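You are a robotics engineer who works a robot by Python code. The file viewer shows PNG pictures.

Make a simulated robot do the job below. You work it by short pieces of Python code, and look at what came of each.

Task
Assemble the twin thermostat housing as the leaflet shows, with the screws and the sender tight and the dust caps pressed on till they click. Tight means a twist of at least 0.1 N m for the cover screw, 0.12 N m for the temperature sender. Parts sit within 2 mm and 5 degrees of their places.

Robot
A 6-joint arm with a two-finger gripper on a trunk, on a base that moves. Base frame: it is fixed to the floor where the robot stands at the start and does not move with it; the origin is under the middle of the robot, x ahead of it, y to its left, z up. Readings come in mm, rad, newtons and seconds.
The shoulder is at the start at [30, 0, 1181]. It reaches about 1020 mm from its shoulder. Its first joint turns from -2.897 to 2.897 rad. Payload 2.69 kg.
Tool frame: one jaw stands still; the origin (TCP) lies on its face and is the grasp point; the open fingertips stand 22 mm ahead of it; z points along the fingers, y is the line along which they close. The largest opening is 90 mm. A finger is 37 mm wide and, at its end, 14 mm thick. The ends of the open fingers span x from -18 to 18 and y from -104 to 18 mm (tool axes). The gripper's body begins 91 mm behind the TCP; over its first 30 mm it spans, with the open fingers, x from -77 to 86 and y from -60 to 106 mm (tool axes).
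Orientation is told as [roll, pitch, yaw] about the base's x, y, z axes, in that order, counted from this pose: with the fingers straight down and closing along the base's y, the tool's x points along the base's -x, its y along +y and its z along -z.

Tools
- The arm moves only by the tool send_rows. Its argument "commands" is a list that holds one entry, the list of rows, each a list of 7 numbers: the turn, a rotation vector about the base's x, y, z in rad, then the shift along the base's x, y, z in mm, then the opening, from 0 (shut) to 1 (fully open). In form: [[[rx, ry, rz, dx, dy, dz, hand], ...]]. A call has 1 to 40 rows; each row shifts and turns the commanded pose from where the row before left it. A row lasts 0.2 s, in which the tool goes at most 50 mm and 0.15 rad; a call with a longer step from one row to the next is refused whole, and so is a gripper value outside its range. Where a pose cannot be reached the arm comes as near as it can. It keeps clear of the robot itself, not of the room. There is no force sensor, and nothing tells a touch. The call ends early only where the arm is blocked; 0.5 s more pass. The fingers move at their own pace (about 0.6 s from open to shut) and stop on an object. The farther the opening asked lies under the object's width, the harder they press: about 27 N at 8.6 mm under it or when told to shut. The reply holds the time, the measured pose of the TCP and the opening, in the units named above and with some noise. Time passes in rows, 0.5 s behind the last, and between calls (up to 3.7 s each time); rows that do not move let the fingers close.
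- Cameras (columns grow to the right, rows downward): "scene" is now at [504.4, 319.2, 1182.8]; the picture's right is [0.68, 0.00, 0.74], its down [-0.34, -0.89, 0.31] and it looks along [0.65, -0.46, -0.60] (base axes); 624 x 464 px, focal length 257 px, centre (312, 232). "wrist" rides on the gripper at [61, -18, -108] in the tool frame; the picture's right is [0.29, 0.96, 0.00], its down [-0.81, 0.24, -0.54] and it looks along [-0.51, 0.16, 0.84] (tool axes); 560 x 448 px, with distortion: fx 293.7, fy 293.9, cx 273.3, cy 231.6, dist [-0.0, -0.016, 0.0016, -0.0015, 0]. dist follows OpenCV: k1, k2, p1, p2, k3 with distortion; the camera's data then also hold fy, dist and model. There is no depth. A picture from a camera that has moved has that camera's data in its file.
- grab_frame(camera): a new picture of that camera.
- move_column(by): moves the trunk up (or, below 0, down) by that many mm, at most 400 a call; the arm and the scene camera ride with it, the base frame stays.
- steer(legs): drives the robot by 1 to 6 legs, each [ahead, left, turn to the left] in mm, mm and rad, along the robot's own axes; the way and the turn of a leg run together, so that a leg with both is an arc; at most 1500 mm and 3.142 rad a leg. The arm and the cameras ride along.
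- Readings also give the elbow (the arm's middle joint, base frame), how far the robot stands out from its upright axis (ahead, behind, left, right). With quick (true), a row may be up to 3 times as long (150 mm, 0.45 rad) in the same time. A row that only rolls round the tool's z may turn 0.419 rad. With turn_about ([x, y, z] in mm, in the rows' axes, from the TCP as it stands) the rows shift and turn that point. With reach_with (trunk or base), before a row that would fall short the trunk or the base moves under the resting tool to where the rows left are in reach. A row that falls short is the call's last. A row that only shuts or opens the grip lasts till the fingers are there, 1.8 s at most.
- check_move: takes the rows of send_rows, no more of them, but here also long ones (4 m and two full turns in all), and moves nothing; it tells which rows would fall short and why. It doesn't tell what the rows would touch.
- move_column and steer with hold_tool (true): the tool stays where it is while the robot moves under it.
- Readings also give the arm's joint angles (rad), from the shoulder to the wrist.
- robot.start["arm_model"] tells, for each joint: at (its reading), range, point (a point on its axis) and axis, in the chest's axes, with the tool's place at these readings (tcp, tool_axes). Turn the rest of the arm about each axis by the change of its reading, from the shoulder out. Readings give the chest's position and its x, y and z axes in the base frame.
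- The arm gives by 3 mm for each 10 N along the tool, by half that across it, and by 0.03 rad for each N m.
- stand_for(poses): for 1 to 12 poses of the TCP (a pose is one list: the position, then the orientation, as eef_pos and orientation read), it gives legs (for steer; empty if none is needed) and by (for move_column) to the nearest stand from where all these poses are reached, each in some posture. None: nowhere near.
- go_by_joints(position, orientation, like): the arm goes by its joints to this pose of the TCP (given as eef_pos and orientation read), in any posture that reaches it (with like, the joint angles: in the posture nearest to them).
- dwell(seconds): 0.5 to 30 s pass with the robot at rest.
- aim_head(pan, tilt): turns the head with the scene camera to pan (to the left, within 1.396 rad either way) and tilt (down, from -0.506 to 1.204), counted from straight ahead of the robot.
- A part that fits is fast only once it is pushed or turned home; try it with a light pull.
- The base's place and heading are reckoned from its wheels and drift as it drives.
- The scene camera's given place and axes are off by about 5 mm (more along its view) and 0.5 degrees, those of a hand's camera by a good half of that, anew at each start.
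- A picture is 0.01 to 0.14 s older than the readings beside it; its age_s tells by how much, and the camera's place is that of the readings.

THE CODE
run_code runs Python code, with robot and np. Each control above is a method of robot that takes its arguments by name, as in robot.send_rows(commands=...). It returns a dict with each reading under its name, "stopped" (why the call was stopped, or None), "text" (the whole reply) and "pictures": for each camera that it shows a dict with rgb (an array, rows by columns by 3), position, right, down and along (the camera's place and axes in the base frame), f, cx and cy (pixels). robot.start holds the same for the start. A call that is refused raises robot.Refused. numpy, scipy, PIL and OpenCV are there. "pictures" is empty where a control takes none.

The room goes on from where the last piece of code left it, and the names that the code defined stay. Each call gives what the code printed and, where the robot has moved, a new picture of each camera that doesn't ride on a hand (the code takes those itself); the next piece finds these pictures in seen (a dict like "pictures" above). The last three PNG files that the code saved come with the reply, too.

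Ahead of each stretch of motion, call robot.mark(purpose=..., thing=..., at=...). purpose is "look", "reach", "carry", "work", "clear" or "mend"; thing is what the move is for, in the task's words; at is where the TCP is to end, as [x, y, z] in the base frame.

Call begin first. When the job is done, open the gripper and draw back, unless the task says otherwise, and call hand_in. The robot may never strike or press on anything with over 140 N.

Request:
begin()

```text
The code runs in /workdir/runs/start0.
time: 0.0
eef_pos: [434.4, 251.6, 1084.0]
orientation: [-0.001, 0.001, 0.001]
width: 90.4
joint angles: [-0.555, 0.339, 0.0, 1.984, -0.002, 0.817, 0.555]
elbow: [176.1, 92.9, 1553.1]
trunk travel left (down, up): [-250.0, 290.0]
robot x, y, heading: [1.6, 2.1, -0.001]
stands out: [530.0, 270.0, 366.0, 270.0]
chest position: [2.8, 1.6, 1180.8]
chest axes: [[1.0, 0.0, -0.0023], [0.0, 1.0, -0.0012], [0.0023, 0.0012, 1.0]]
head pan, tilt: [-0.829, 0.48]
at 0 s; pictures: scene
```

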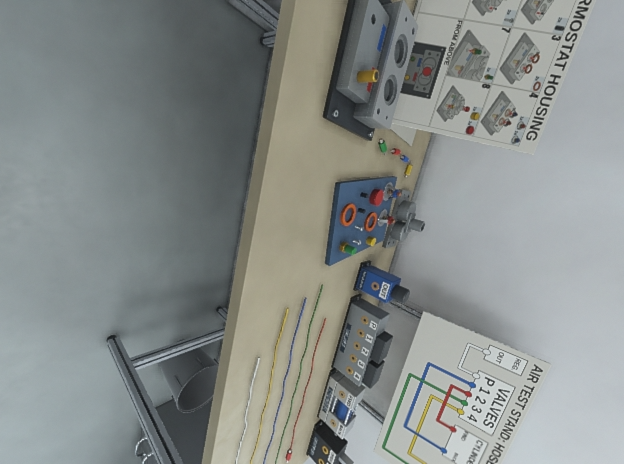

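```python
import numpy as np, cv2
from PIL import Image
s=robot.start
for k,v in s.items():
    if k!='pictures': print(k,':',v)
for k,p in s['pictures'].items():
    print(k,{a:b for a,b in p.items() if a!='rgb'})
r=robot.grab_frame(camera='wrist')
print(r.keys())
p=r['pictures']['wrist']
print({a:b for a,b in p.items() if a!='rgb'})
Image.fromarray(p['rgb']).resize((1120,896),Image.LANCZOS).save('w0.png')
sc=s['pictures']['scene']['rgb']
Image.fromarray(np.rot90(sc)).resize((464*2,624*2),Image.LANCZOS).save('s0.png')
```

```text
stopped : None
text : time: 0.0
eef_pos: [434.4, 251.6, 1084.0]
orientation: [-0.001, 0.001, 0.001]
width: 90.4
joint angles: [-0.555, 0.339, 0.0, 1.984, -0.002, 0.817, 0.555]
elbow: [176.1, 92.9, 1553.1]
trunk travel left (down, up): [-250.0, 290.0]
robot x, y, heading: [1.6, 2.1, -0.001]
stands out: [530.0, 270.0, 366.0, 270.0]
chest position: [2.8, 1.6, 1180.8]
chest axes: [[1.0, 0.0, -0.0023], [0.0, 1.0, -0.0012], [0.0023, 0.0012, 1.0]]
head pan, tilt: [-0.829, 0.48]
time : 0.0
eef_pos : [434.4, 251.6, 1084.0]
orientation : [-0.001, 0.001, 0.001]
width : 90.4
joint angles : [-0.555, 0.339, 0.0, 1.984, -0.002, 0.817, 0.555]
elbow : [176.1, 92.9, 1553.1]
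trunk travel left (down, up) : [-250.0, 290.0]
robot x, y, heading : [1.6, 2.1, -0.001]
stands out : [530.0, 270.0, 366.0, 270.0]
chest position : [2.8, 1.6, 1180.8]
chest axes : [[1.0, 0.0, -0.0023], [0.0, 1.0, -0.0012], [0.0023, 0.0012, 1.0]]
head pan, tilt : [-0.829, 0.48]
arm_model : {'at': [-0.55467, 0.33929, 0.0, 1.98409, -0.00087, 0.81716, 0.55501], 'range': [[-2.86234, 2.86234], [-1.46608, 2.05949], [0.0, 0.0], [0.03491, 2.56563], [-2.86234, 2.86234], [-2.00713, 2.00713], [-3.00197, 3.00197]], 'point': [[27.7, -1.2, -172.4], [27.3, -1.4, 0.7], [61.4, 19.8, 115.6], [172.8, 88.9, 370.5], [270.3, 149.2, 317.8], [428.7, 247.3, 144.3], [428.9, 247.4, 74.3]], 'axis': [[0.0023, 0.0012, -1.0], [-0.5266, 0.8501, -0.0002], [0.0, 0.0, 0.0], [-0.5266, 0.8501, -0.0002], [0.6222, 0.3852, -0.6816], [-0.5271, 0.8498, -0.0009], [0.0037, 0.0013, -1.0]], 'slides': [False, False, False, False, False, False, False], 'tcp': [429.6, 247.6, -93.7], 'tool_axes': [[-1.0, -0.0001, -0.0037], [-0.0001, 1.0, 0.0013], [0.0037, 0.0013, -1.0]]}
scene {'position': array([ 504.4,  319.2, 1182.8]), 'right': array([0.676 , 0.0009, 0.7369]), 'down': array([-0.3405, -0.8865,  0.3134]), 'along': array([ 0.6535, -0.4628, -0.5989]), 'f': 257.2, 'cx': 312.0, 'cy': 232.0, 'age_s': 0.034}
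wrist {'position': array([ 375.3,  232. , 1191.8]), 'right': array([-2.882e-01,  9.576e-01, -7.000e-04]), 'down': array([0.8093, 0.244 , 0.5344]), 'along': array([ 0.5119,  0.1536, -0.8452]), 'f': 293.7, 'cx': 273.3, 'cy': 231.6, 'fy': 293.9, 'dist': array([-0.    , -0.016 ,  0.0016, -0.0015,  0.    ]), 'model': 'radial', 'age_s': 0.035}
dict_keys(['stopped', 'text', 'taken', 'pictures'])
{'position': array([ 375.3,  232. , 1191.8]), 'right': array([-2.882e-01,  9.576e-01, -7.000e-04]), 'down': array([0.8093, 0.244 , 0.5344]), 'along': array([ 0.5119,  0.1536, -0.8452]), 'f': 293.7, 'cx': 273.3, 'cy': 231.6, 'fy': 293.9, 'dist': array([-0.    , -0.016 ,  0.0016, -0.0015,  0.    ]), 'model': 'radial', 'age_s': 0.035}
at 0 s; pictures: w0.png, s0.png
```

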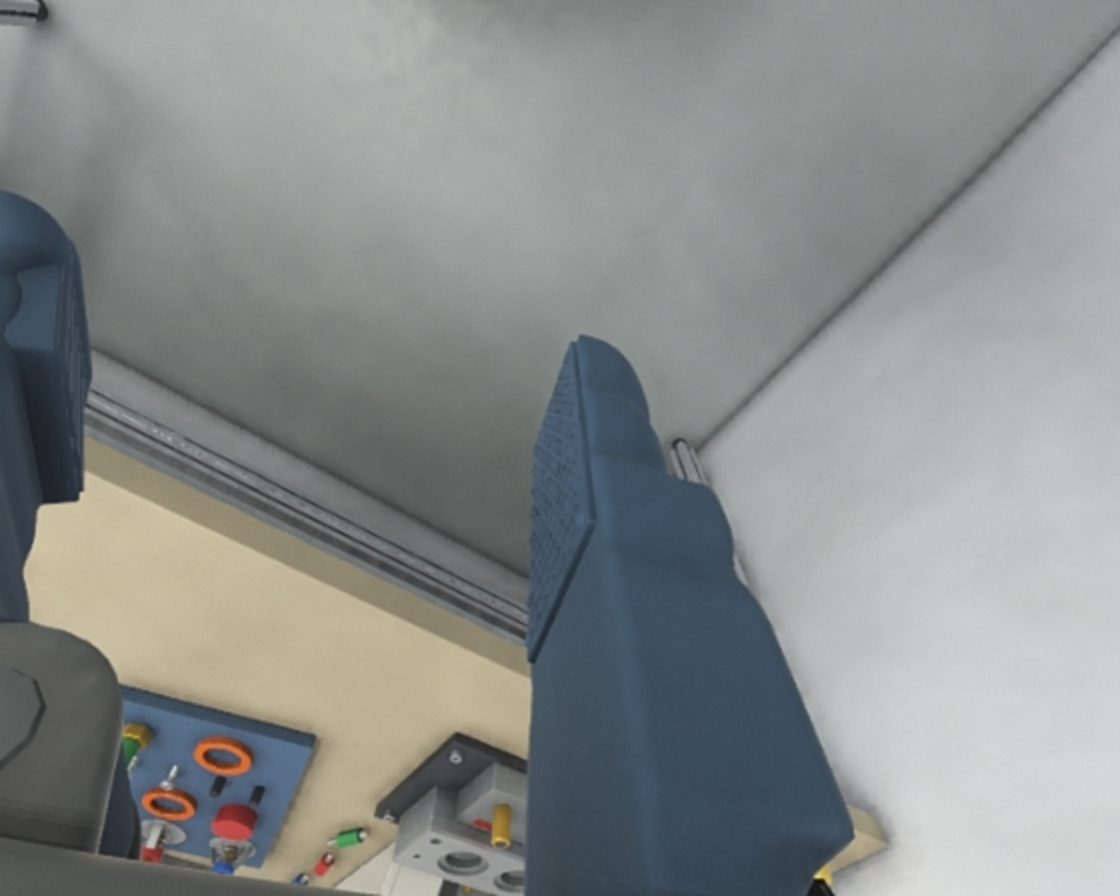

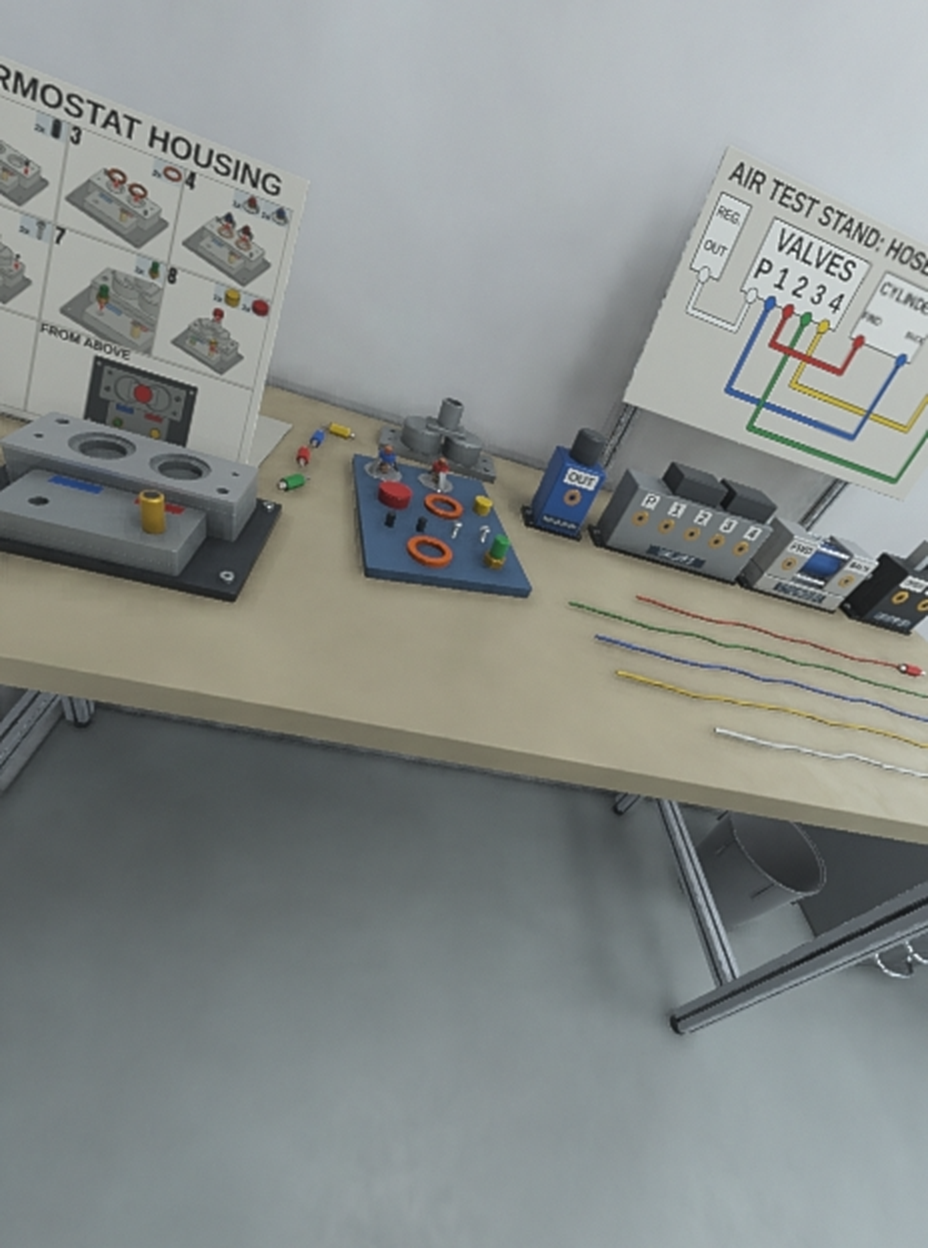

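```python
def ray(p,u,v):
    if 'dist' in p:
        K=np.array([[p['f'],0,p['cx']],[0,p['fy'],p['cy']],[0,0,1]])
        x,y=cv2.undistortPoints(np.array([[[u,v]]],float),K,np.array(p['dist'],float))[0,0]
    else:
        x=(u-p['cx'])/p['f']; y=(v-p['cy'])/p['f']
    d=np.array(p['along'])+x*np.array(p['right'])+y*np.array(p['down'])
    return np.array(p['position'],float), d/np.linalg.norm(d)
def proj(p,X):
    X=np.atleast_2d(np.array(X,float))-np.array(p['position'])
    c=np.stack([X@p['right'],X@p['down'],X@p['along']],1)
    if 'dist' in p:
        K=np.array([[p['f'],0,p['cx']],[0,p['fy'],p['cy']],[0,0,1]])
        return cv2.projectPoints(c,np.zeros(3),np.zeros(3),K,np.array(p['dist'],float))[0][:,0]
    return np.stack([c[:,0]/c[:,2]*p['f']+p['cx'],c[:,1]/c[:,2]*p['f']+p['cy']],1)
def onz(p,u,v,z):
    o,d=ray(p,u,v); return o+d*(z-o[2])/d[2]
def tri(obs):
    A=np.zeros((3,3));b=np.zeros(3)
    for p,u,v in obs:
        o,d=ray(p,u,v);M=np.eye(3)-np.outer(d,d);A+=M;b+=M@o
    X=np.linalg.solve(A,b)
    return X,[np.round(proj(p,X)[0]-[u,v],1) for p,u,v in obs]
S0=s['pictures']['scene'];W0=p
def unrot(x,y,k=2): # coords in rot90 picture scaled k -> original
    xr=(x+.5)/k-.5; yr=(y+.5)/k-.5
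    return 623-yr, xr
for a,b,n in [((366,574),(316,736),'tray corner'),((429,549),(223,756),'ring1'),((443,505),(168,803),'ring2'),((394,491),(234,817),'redcap'),((227,576),(456,757),'bolt'),((152,494),(502,843),'spigot top'),((183,465),(462,862),'hole')]:
    print(n,tri([(S0,*unrot(*a)),(W0,b[0]/2-.25,b[1]/2-.25)]))
```

```text
tray corner (array([896.61008914, 173.39461783, 883.53084988]), [array([-1.5, -0.9]), array([-1.5,  1.8])])
ring1 (array([926.34100331, 100.85426703, 898.05057016]), [array([-1.4, -0.7]), array([-1.5,  1.9])])
ring2 (array([1025.54772731,   49.96181735,  897.53599006]), [array([-1.4, -0.6]), array([-1.5,  2. ])])
redcap (array([1048.37731865,  107.60335285,  893.22215937]), [array([-2.5, -1. ]), array([-2.2,  3.5])])
bolt (array([878.86611944, 297.3957046 , 889.92508449]), [array([-1. , -0.8]), array([-0.8,  0.9])])
spigot top (array([911.63873003, 350.97936667, 940.372856  ]), [array([-1.6, -1.2]), array([-1.1,  1.6])])
hole (array([993.89744669, 331.50639973, 924.28211649]), [array([-1.8, -1.1]), array([-1.2,  2. ])])
at 0 s; pictures: none, as the robot has not moved
```

```python
for a in [(0,657),(400,712),(927,815)]:
    print(onz(S0,*unrot(*a),875))
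for a in [(80,726),(620,812),(676,1027)]:
    print(onz(S0,*unrot(*a),0))
robot.mark(purpose='look',thing='leaflet',at=[434,252,1084])
r=robot.aim_head(pan=-0.1,tilt=0.4)
print(r['text'])
S1=r['pictures']['scene'] if r['pictures'] else robot.grab_frame(camera='scene')['pictures']['scene']
print({a:b for a,b in S1.items() if a!='rgb'})
Image.fromarray(np.rot90(S1['rgb'])).resize((464*2,624*2),Image.LANCZOS).save('s1.png')
```

```text
[807.01453049 430.79064388 875.        ]
[736.76455302 177.91277614 875.        ]
[ 553.39807456 -335.03800471  875.        ]
[1434.80241277  559.81943489    0.        ]
[ 964.23130164 -795.71983415    0.        ]
[ 484.03030949 -613.96075413    0.        ]
time: 1.5
eef_pos: [434.5, 251.6, 1083.7]
orientation: [-0.001, 0.001, 0.001]
width: 90.4
joint angles: [-0.555, 0.34, 0.0, 1.983, -0.002, 0.819, 0.555]
elbow: [176.7, 91.4, 1549.1]
trunk travel left (down, up): [-250.0, 290.0]
robot x, y, heading: [1.6, 2.1, -0.001]
stands out: [497.0, 270.0, 367.0, 270.0]
chest position: [2.8, 1.6, 1180.8]
chest axes: [[1.0, 0.0, -0.0023], [0.0, 1.0, -0.0012], [0.0023, 0.0012, 1.0]]
head pan, tilt: [-0.101, 0.401]
{'position': array([ 444.5,  326.9, 1150.9]), 'right': array([9.951e-01, 4.000e-04, 9.910e-02]), 'down': array([-0.0385, -0.9198,  0.3904]), 'along': array([ 0.0913, -0.3923, -0.9153]), 'f': 257.2, 'cx': 312.0, 'cy': 232.0, 'age_s': 0.026}
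at 1 s; pictures: scene, s1.png
```

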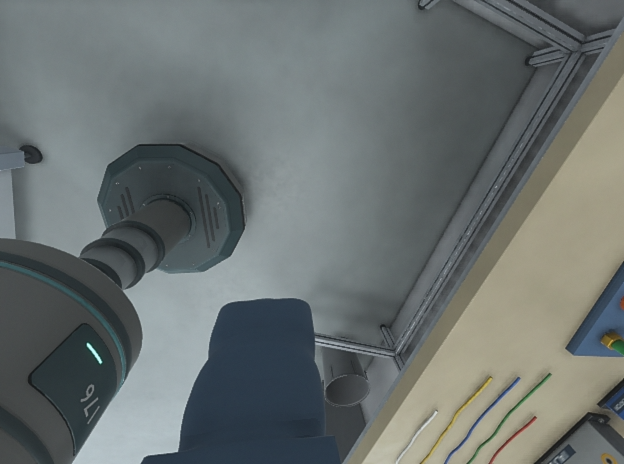

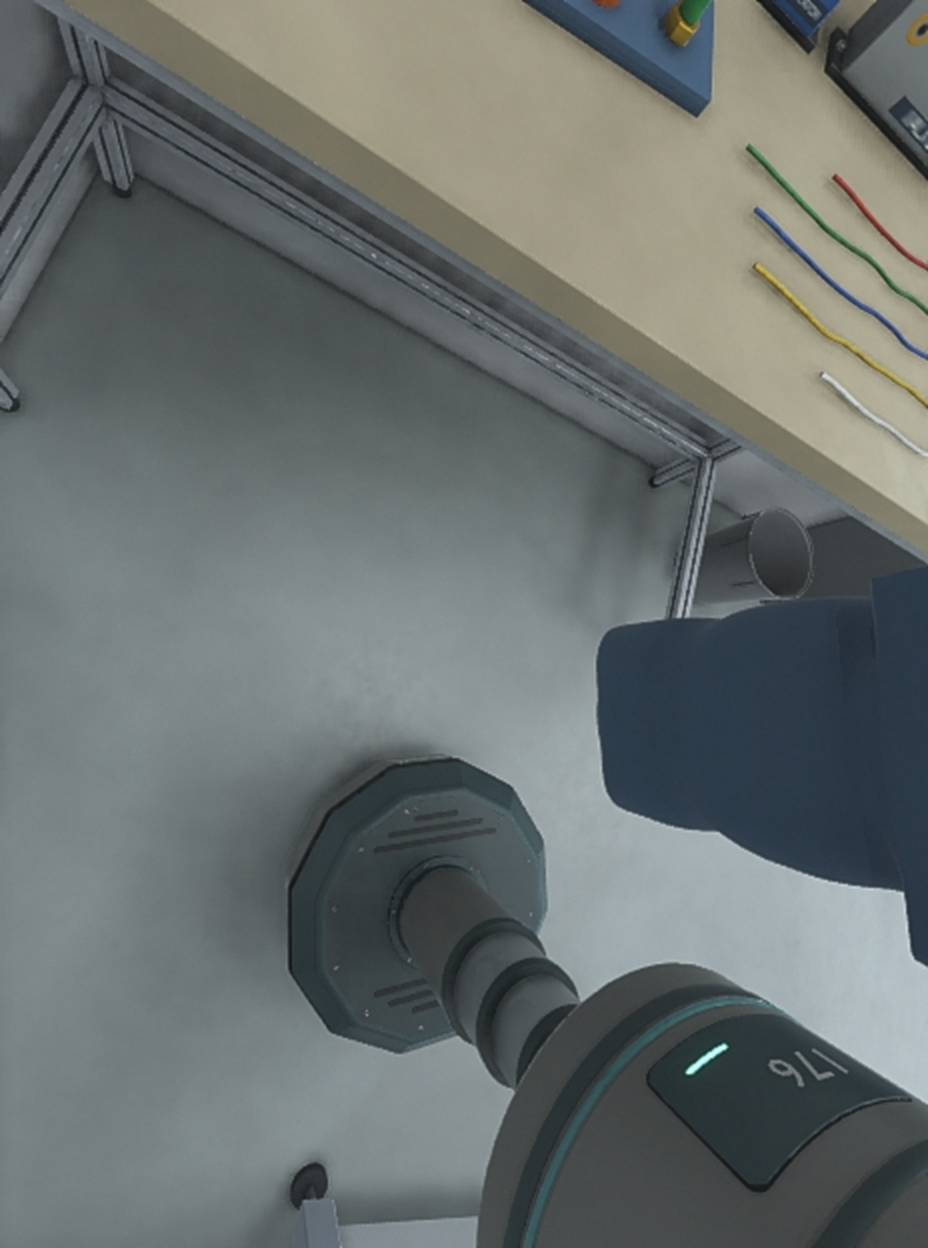

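```python
e=[onz(S0,*unrot(*a),875) for a in [(0,657),(400,712),(927,815)]]+[onz(S1,*unrot(*a),875) for a in [(110,0),(500,240),(927,520)]]
e=np.array(e);print(e)
d=e[0]-e[2];ang=np.arctan2(d[1],d[0])-np.pi/2;print(ang)
N=np.array([np.cos(ang),np.sin(ang),0]);L=np.array([-np.sin(ang),np.cos(ang),0])
nl=lambda X:np.round([X@N,X@L,X[2]])
for X in e:print(nl(X))
print('legs');
for a in [(10,405),(122,192),(655,484)]:print(nl(onz(S1,*unrot(*a),0)))
for n,a,z in [('leaf br',(247,468),875),('leaf bl',(0,420),875),('base fr',(235,600),875),('base br',(280,510),875),('cover',(440,462),875),('tray fl',(366,578),875),('tray fr',(530,598),875),('tray bl',(354,460),880),('bench back',(400,410),875)]:
    print(n,nl(onz(S0,*unrot(*a),z)))
o,dd=ray(S0,*unrot(310,180))
for t in [600,650,700,750,800]:print(nl(o+t*dd))
```

```text
[[ 807.01453049  430.79064388  875.        ]
 [ 736.76455302  177.91277614  875.        ]
 [ 553.39807456 -335.03800471  875.        ]
 [ 787.17853617  389.64418599  875.        ]
 [ 725.11284173  172.64459202  875.        ]
 [ 573.68378171 -290.83377238  875.        ]]
-0.31979874153426513
[631. 663. 875.]
[643. 401. 875.]
[ 631. -144.  875.]
[625. 617. 875.]
[634. 392. 875.]
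[636. -96. 875.]
legs
[684. 989.   0.]
[1196.  985.    0.]
[1182. -458.    0.]
leaf br [968. 601. 875.]
leaf bl [929. 829. 875.]
base fr [733. 548. 875.]
base br [894. 547. 875.]
cover [1155.  364.  875.]
tray fl [808. 444. 875.]
tray fr [843. 259. 875.]
tray bl [1062.  488.  880.]
bench back [1334.  437.  875.]
[ 969.  566. 1157.]
[1018.  574. 1154.]
[1067.  583. 1152.]
[1116.  592. 1150.]
[1166.  600. 1148.]
at 1 s; pictures: none, as the robot has not moved
```

```python
robot.mark(purpose='look',thing='leaflet',at=[434,252,1084])
r=robot.aim_head(pan=-1.1,tilt=0.0)
print(r['text'])
S2=r['pictures']['scene']
print({a:b for a,b in S2.items() if a!='rgb'})
Image.fromarray(np.rot90(S2['rgb'])).resize((464*2,624*2),Image.LANCZOS).save('s2.png')
```

```text
time: 3.2
eef_pos: [434.5, 251.6, 1083.7]
orientation: [-0.001, 0.001, 0.001]
width: 90.4
joint angles: [-0.555, 0.34, 0.0, 1.983, -0.002, 0.819, 0.555]
elbow: [176.7, 91.4, 1549.1]
trunk travel left (down, up): [-250.0, 290.0]
robot x, y, heading: [1.6, 2.1, -0.001]
stands out: [529.0, 270.0, 389.0, 270.0]
chest position: [2.8, 1.6, 1180.8]
chest axes: [[1.0, 0.0, -0.0023], [0.0, 1.0, -0.0012], [0.0023, 0.0012, 1.0]]
head pan, tilt: [-1.101, 0.0]
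Traceback (most recent call last):
  File "code5", line 5, in <module>
    S2=r['pictures']['scene']
       ~~~~~~~~~~~~~^^^^^^^^^
KeyError: 'scene'
at 3 s; pictures: scene
```

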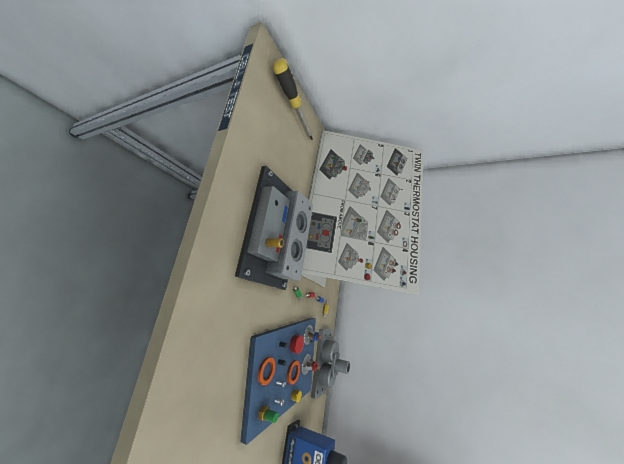

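```python
def grab(c): return robot.grab_frame(camera=c)['pictures'][c]
def gavg(c,n=6):
    ps=[grab(c) for i in range(n)]
    p=dict(ps[-1]); p['rgb']=np.mean([q['rgb'].astype(float) for q in ps],0).round().astype(np.uint8)
    for k in ['position','right','down','along']: p[k]=np.mean([q[k] for q in ps],0)
    return p
def crop(p,name,box=None,k=4,rot=0,grid=0):
    a=p['rgb']
    if box is None: box=(0,0,a.shape[1],a.shape[0])
    x0,y0,x1,y1=box
    im=cv2.resize(a[y0:y1,x0:x1],None,fx=k,fy=k,interpolation=cv2.INTER_CUBIC)
    if grid:
        for x in range((x0+grid-1)//grid*grid,x1,grid):
            X=int((x-x0+.5)*k);cv2.line(im,(X,0),(X,10),(255,255,0),1);cv2.putText(im,str(x),(X+2,20),0,.4,(255,255,0),1)
        for y in range((y0+grid-1)//grid*grid,y1,grid):
            Y=int((y-y0+.5)*k);cv2.line(im,(0,Y),(10,Y),(255,255,0),1);cv2.putText(im,str(y),(12,Y+4),0,.4,(255,255,0),1)
    im=np.ascontiguousarray(np.rot90(im,rot))
    Image.fromarray(im).save(name)
S2=gavg('scene')
print({a:b for a,b in S2.items() if a!='rgb'})
crop(S2,'a.png',(200,40,440,460),k=3,grid=20)
crop(S2,'b.png',(290,120,430,300),k=7,rot=1)
print(tri([(S0,*unrot(310,180)),(S2,416,291)]))
for a in [(326,131),(303,275),(281,66),(311,138),(259,22)]: print(a,nl(onz(S2,*a,875)))
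```

```text
{'position': array([ 518.3,  365.6, 1203.7]), 'right': array([0.4545, 0.0019, 0.8907]), 'down': array([ 3.e-04, -1.e+00,  2.e-03]), 'along': array([ 8.907e-01, -6.000e-04, -4.545e-01]), 'f': 257.2, 'cx': 312.0, 'cy': 232.0, 'age_s': 0.032}
(array([1175.04921171,  223.25617484, 1149.72963541]), [array([-1.7, -1.4]), array([1.5, 1.1])])
(326, 131) [ 980. 1043.  875.]
(303, 275) [975. 588. 875.]
(281, 66) [ 722. 1021.  875.]
(311, 138) [900. 958. 875.]
(259, 22) [ 634. 1037.  875.]
at 3 s; pictures: a.png, b.png
```

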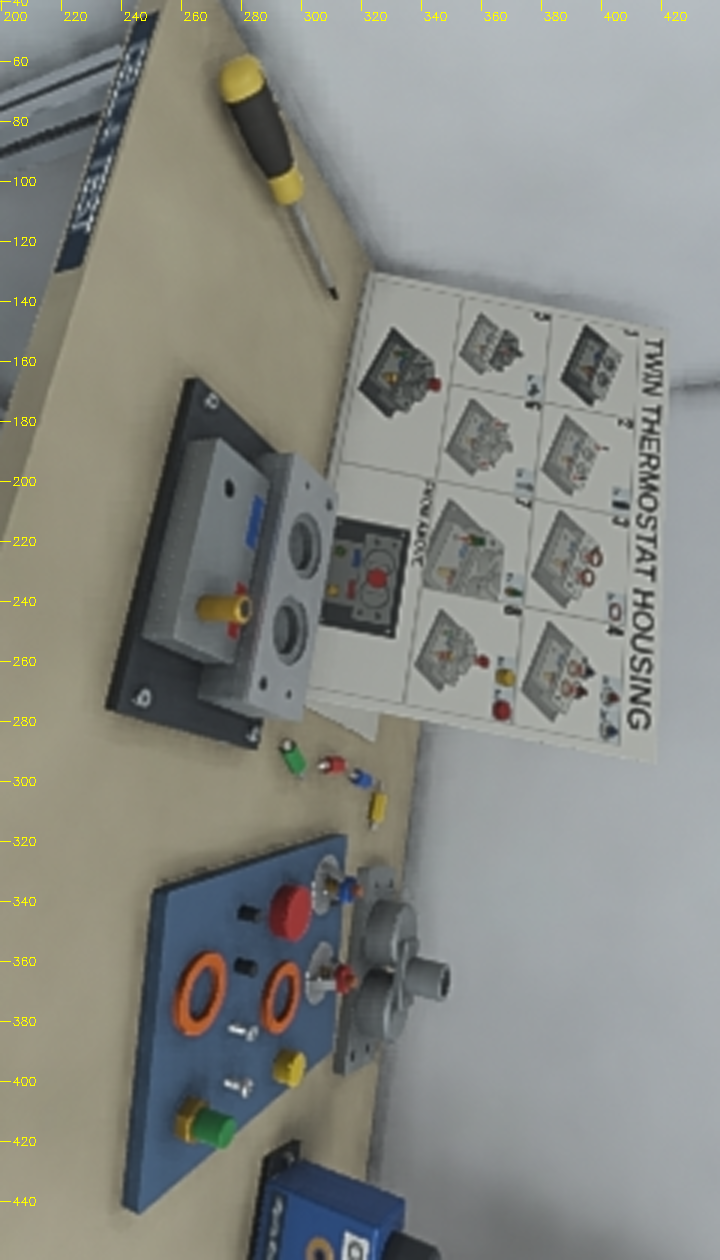

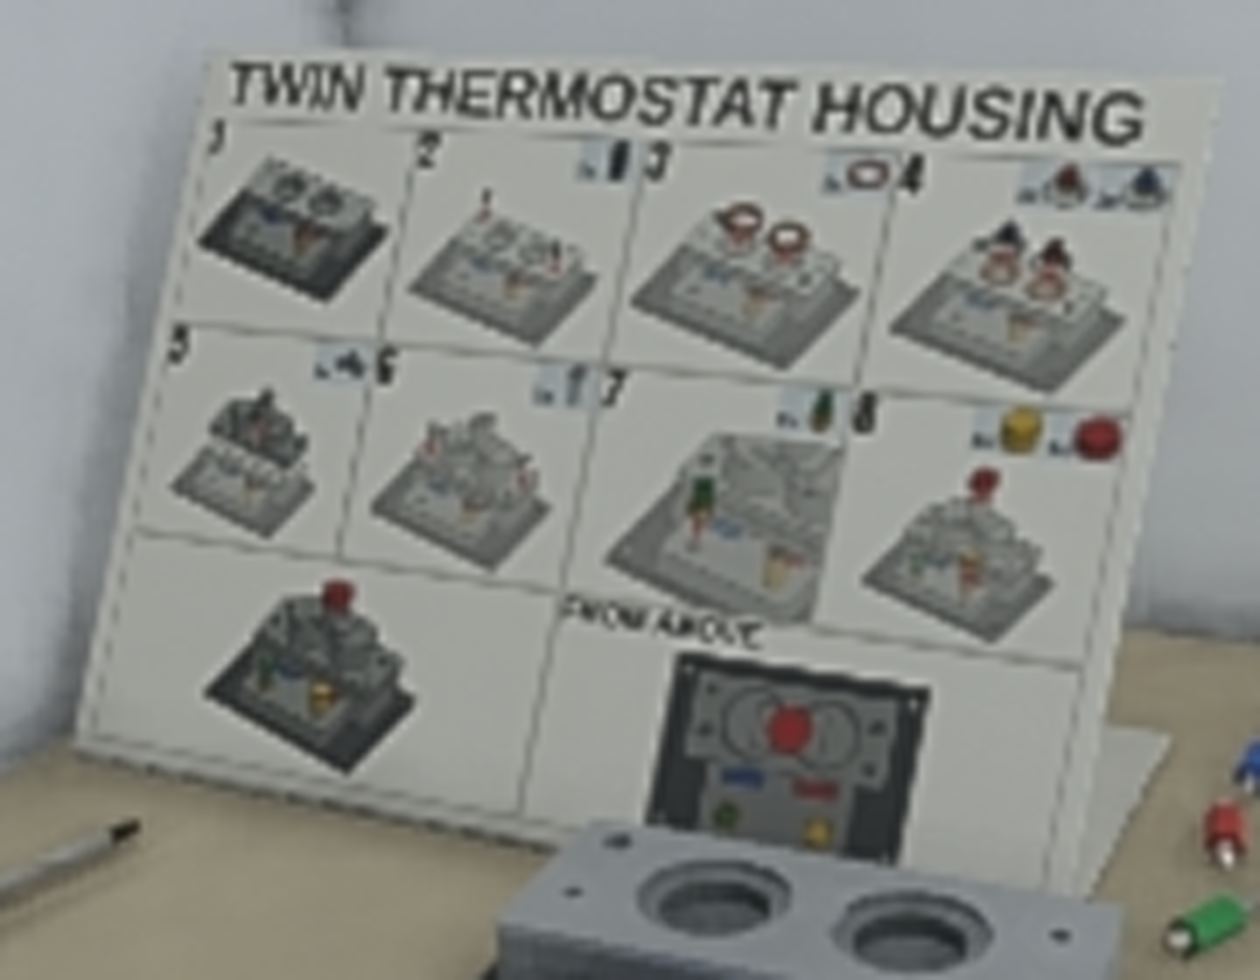

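```python
from scipy.spatial.transform import Rotation as Ro
R0=np.diag([-1.,1,-1])
last={}
def upd(r):
    last.update({k:r[k] for k in r if k not in('pictures',)}); return r
def Rof(o): return Ro.from_euler('xyz',o).as_matrix()@R0
def show(r):
    print('t',r['time'],'pos',r['eef_pos'],'ori',r['orientation'],'w',r['width'],'q',r['joint angles'],'stopped',r['stopped'])
robot.mark(purpose='look',thing='leaflet',at=[310,220,1010])
r=upd(robot.send_rows(commands=[[[0,0,0,-124.5/5,-31.6/5,-74/5,1]]*5]));show(r)
T=410*N+490*L; w=ang+0.001
V=np.array([[np.sin(w)/w,-(1-np.cos(w))/w],[(1-np.cos(w))/w,np.sin(w)/w]])
v=np.linalg.solve(V,T[:2]-[1.6,2.1]);print(T,v)
robot.mark(purpose='look',thing='leaflet',at=list(720*N+710*L+[0,0,1010]))
r=upd(robot.steer(legs=[[float(v[0]),float(v[1]),float(w)]]));print(r['text'])
S3=gavg('scene');W3=gavg('wrist')
crop(S3,'a.png',None,k=2,rot=1);crop(W3,'b.png',None,k=2)
```

```text
t 5.3 pos [310.2, 219.0, 1011.0] ori [-0.001, 0.001, 0.001] w 90.4 q [-0.663, 0.258, 0.0, 2.393, -0.002, 0.49, 0.665] stopped None
[543.25647146 336.26240678   0.        ] [483.79590659 417.66715138]
time: 8.9
eef_pos: [903.1, 441.2, 1013.8]
orientation: [-0.002, 0.003, -0.33]
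width: 90.4
joint angles: [-0.667, 0.255, 0.0, 2.396, -0.002, 0.49, 0.667]
elbow: [702.4, 370.8, 1563.4]
trunk travel left (down, up): [-250.0, 290.0]
robot x, y, heading: [542.8, 331.3, -0.333]
stands out: [403.0, 270.0, 357.0, 270.0]
chest position: [544.0, 334.9, 1180.1]
chest axes: [[0.9461, -0.3239, -0.0015], [0.3239, 0.9461, -0.0008], [0.0017, 0.0003, 1.0]]
head pan, tilt: [-1.101, 0.0]
at 9 s; pictures: scene, a.png, b.png
```

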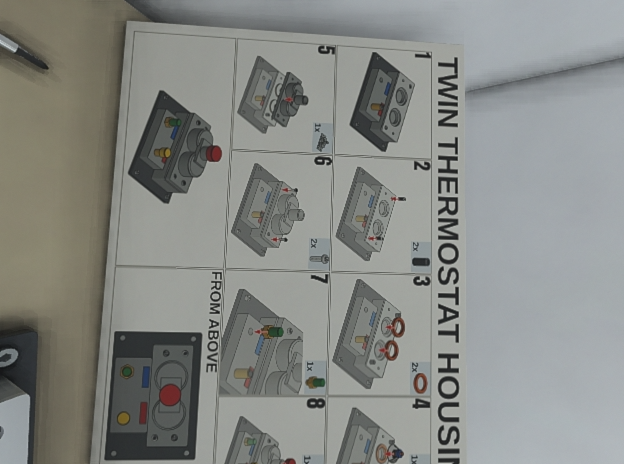

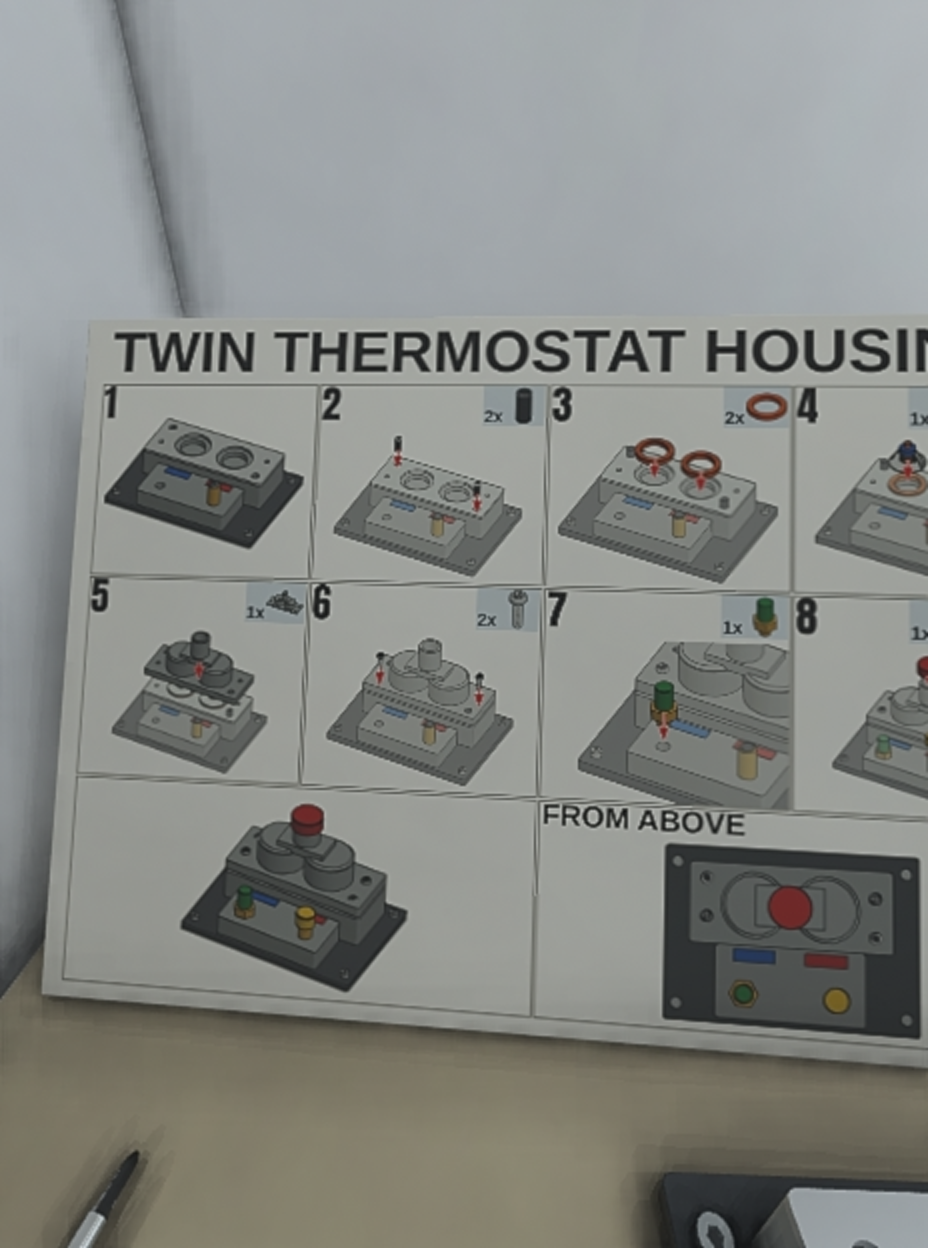

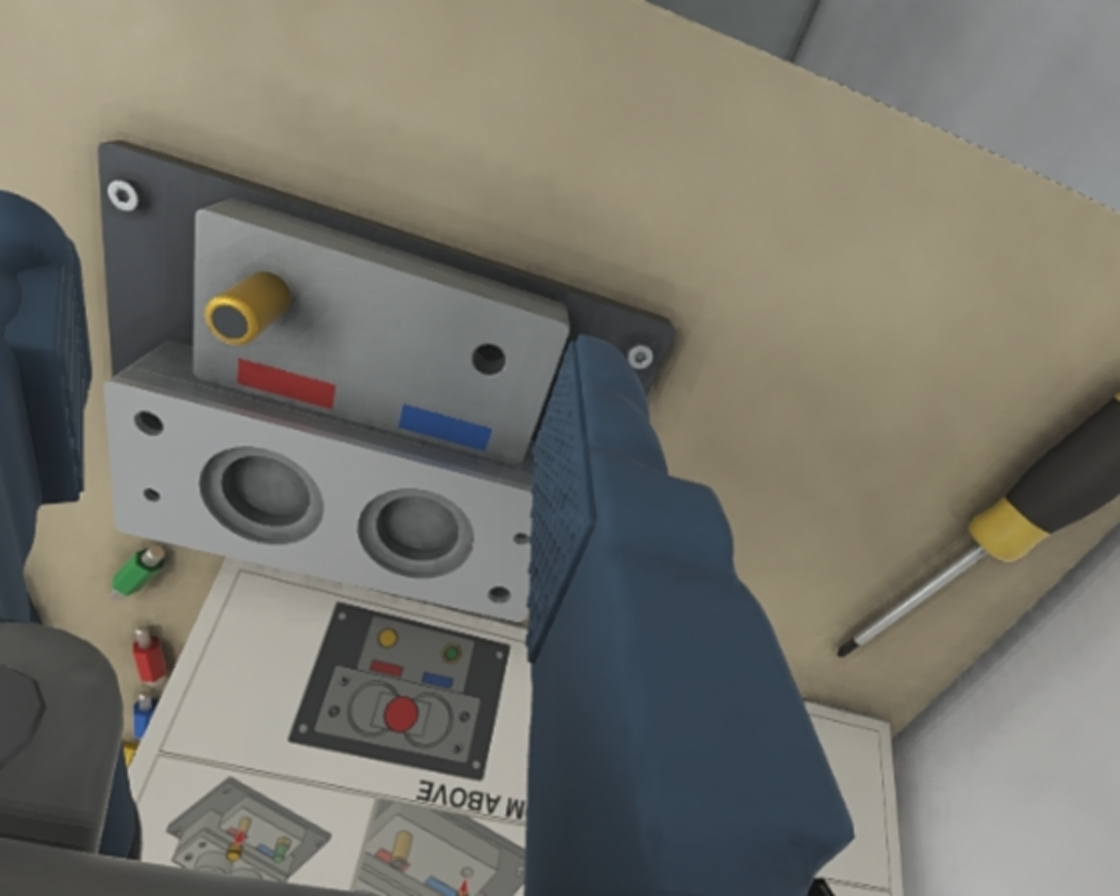

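```python
crop(S3,'a.png',(215,140,440,400),k=5,rot=1)
crop(S3,'b.png',(100,80,230,464),k=4,rot=1)
robot.mark(purpose='look',thing='leaflet',at=last['eef_pos'])
r=upd(robot.aim_head(pan=-1.0,tilt=0.6))
S4=gavg('scene')
crop(S4,'c.png',None,k=2,rot=1)
```

```text
at 10 s; pictures: scene, a.png, b.png, c.png
```

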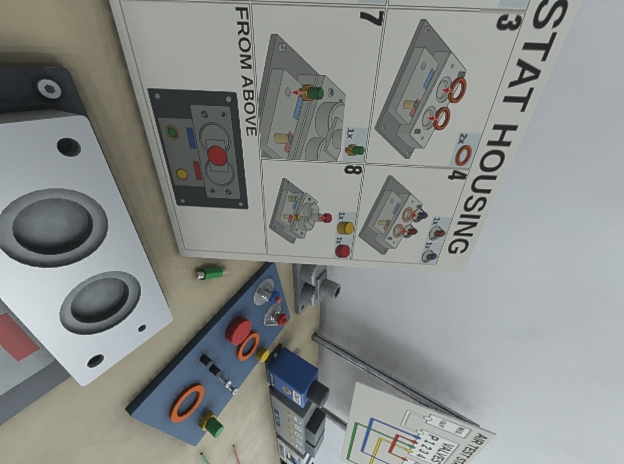

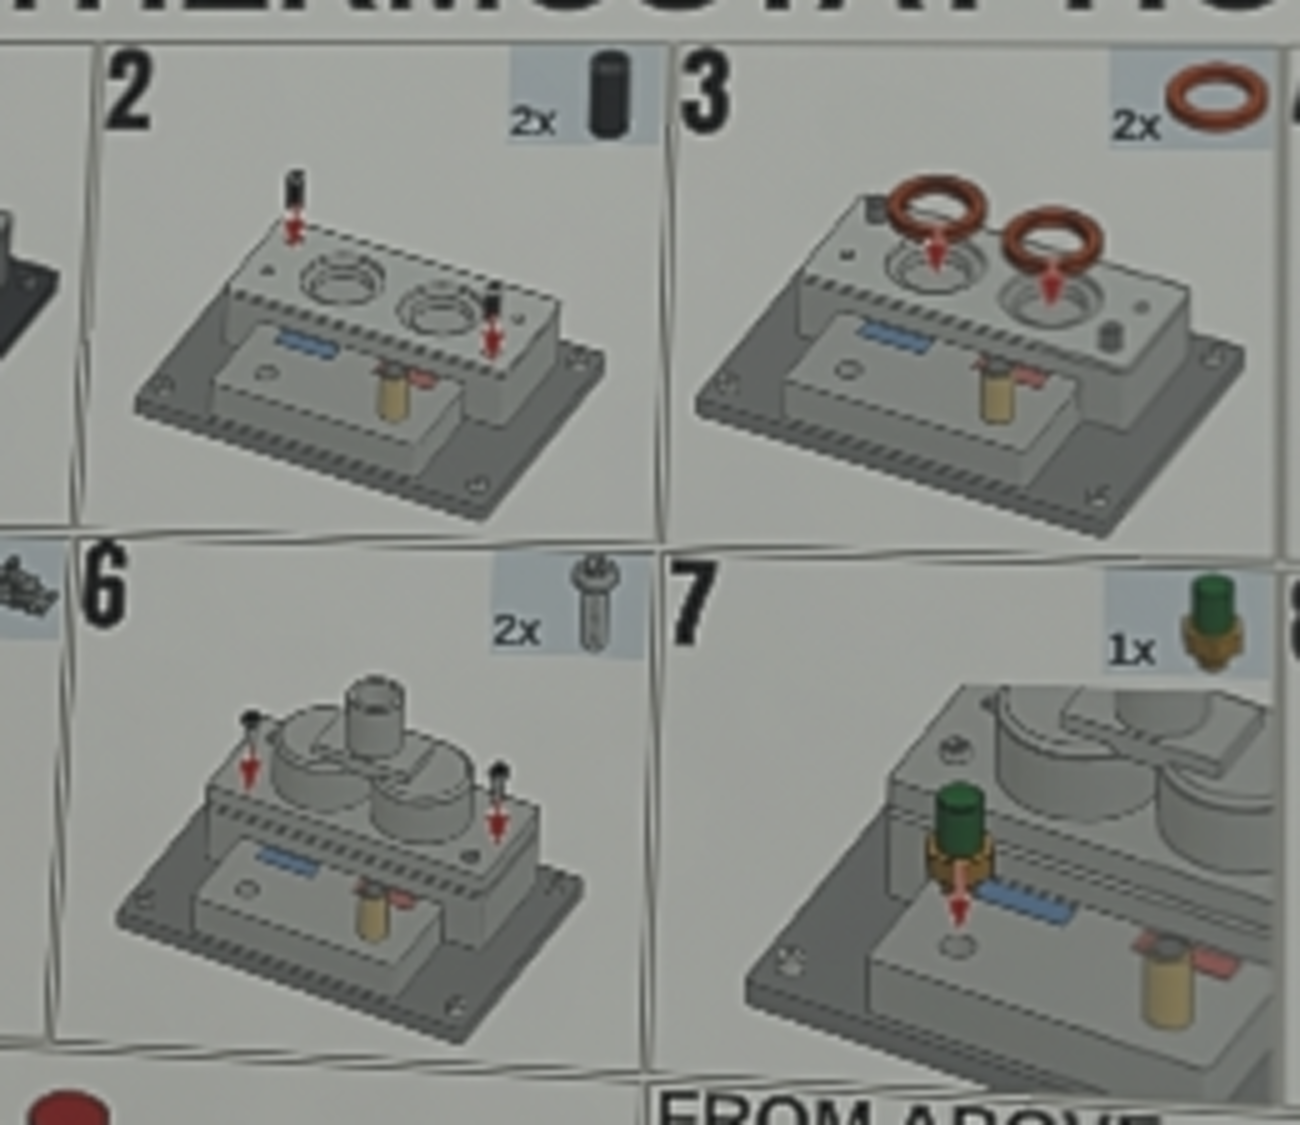

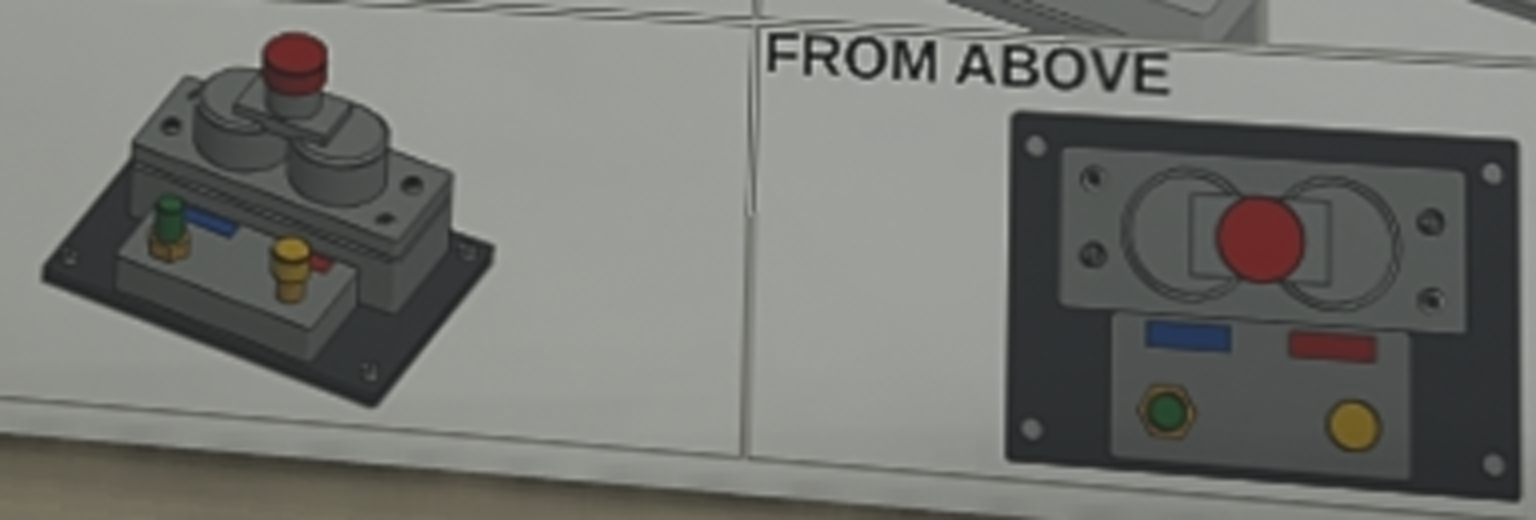

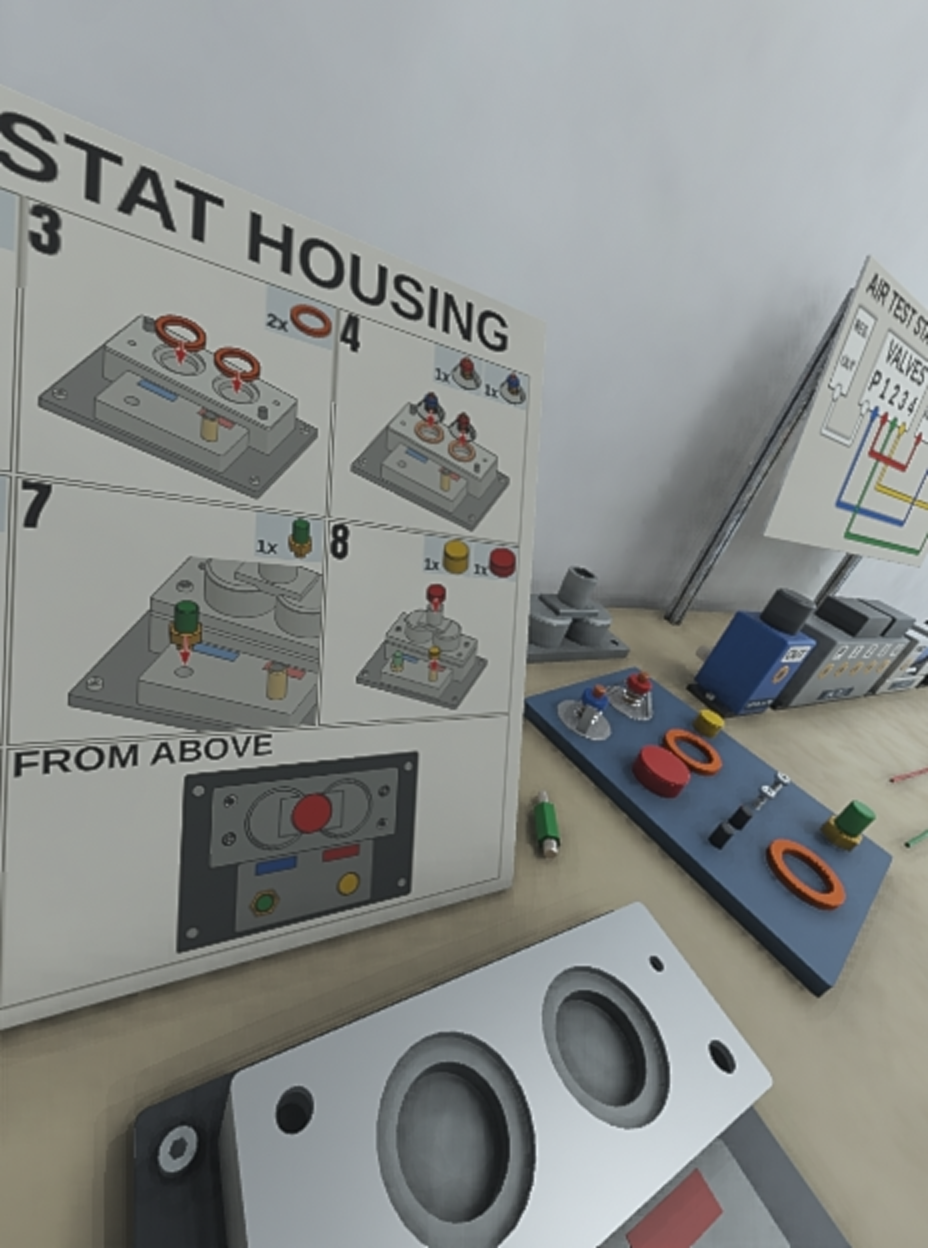

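```python
crop(S4,'a.png',(255,160,465,275),k=7,rot=1)
crop(S4,'b.png',(120,255,350,460),k=6,rot=1)
```

```text
at 10 s; pictures: a.png, b.png
```

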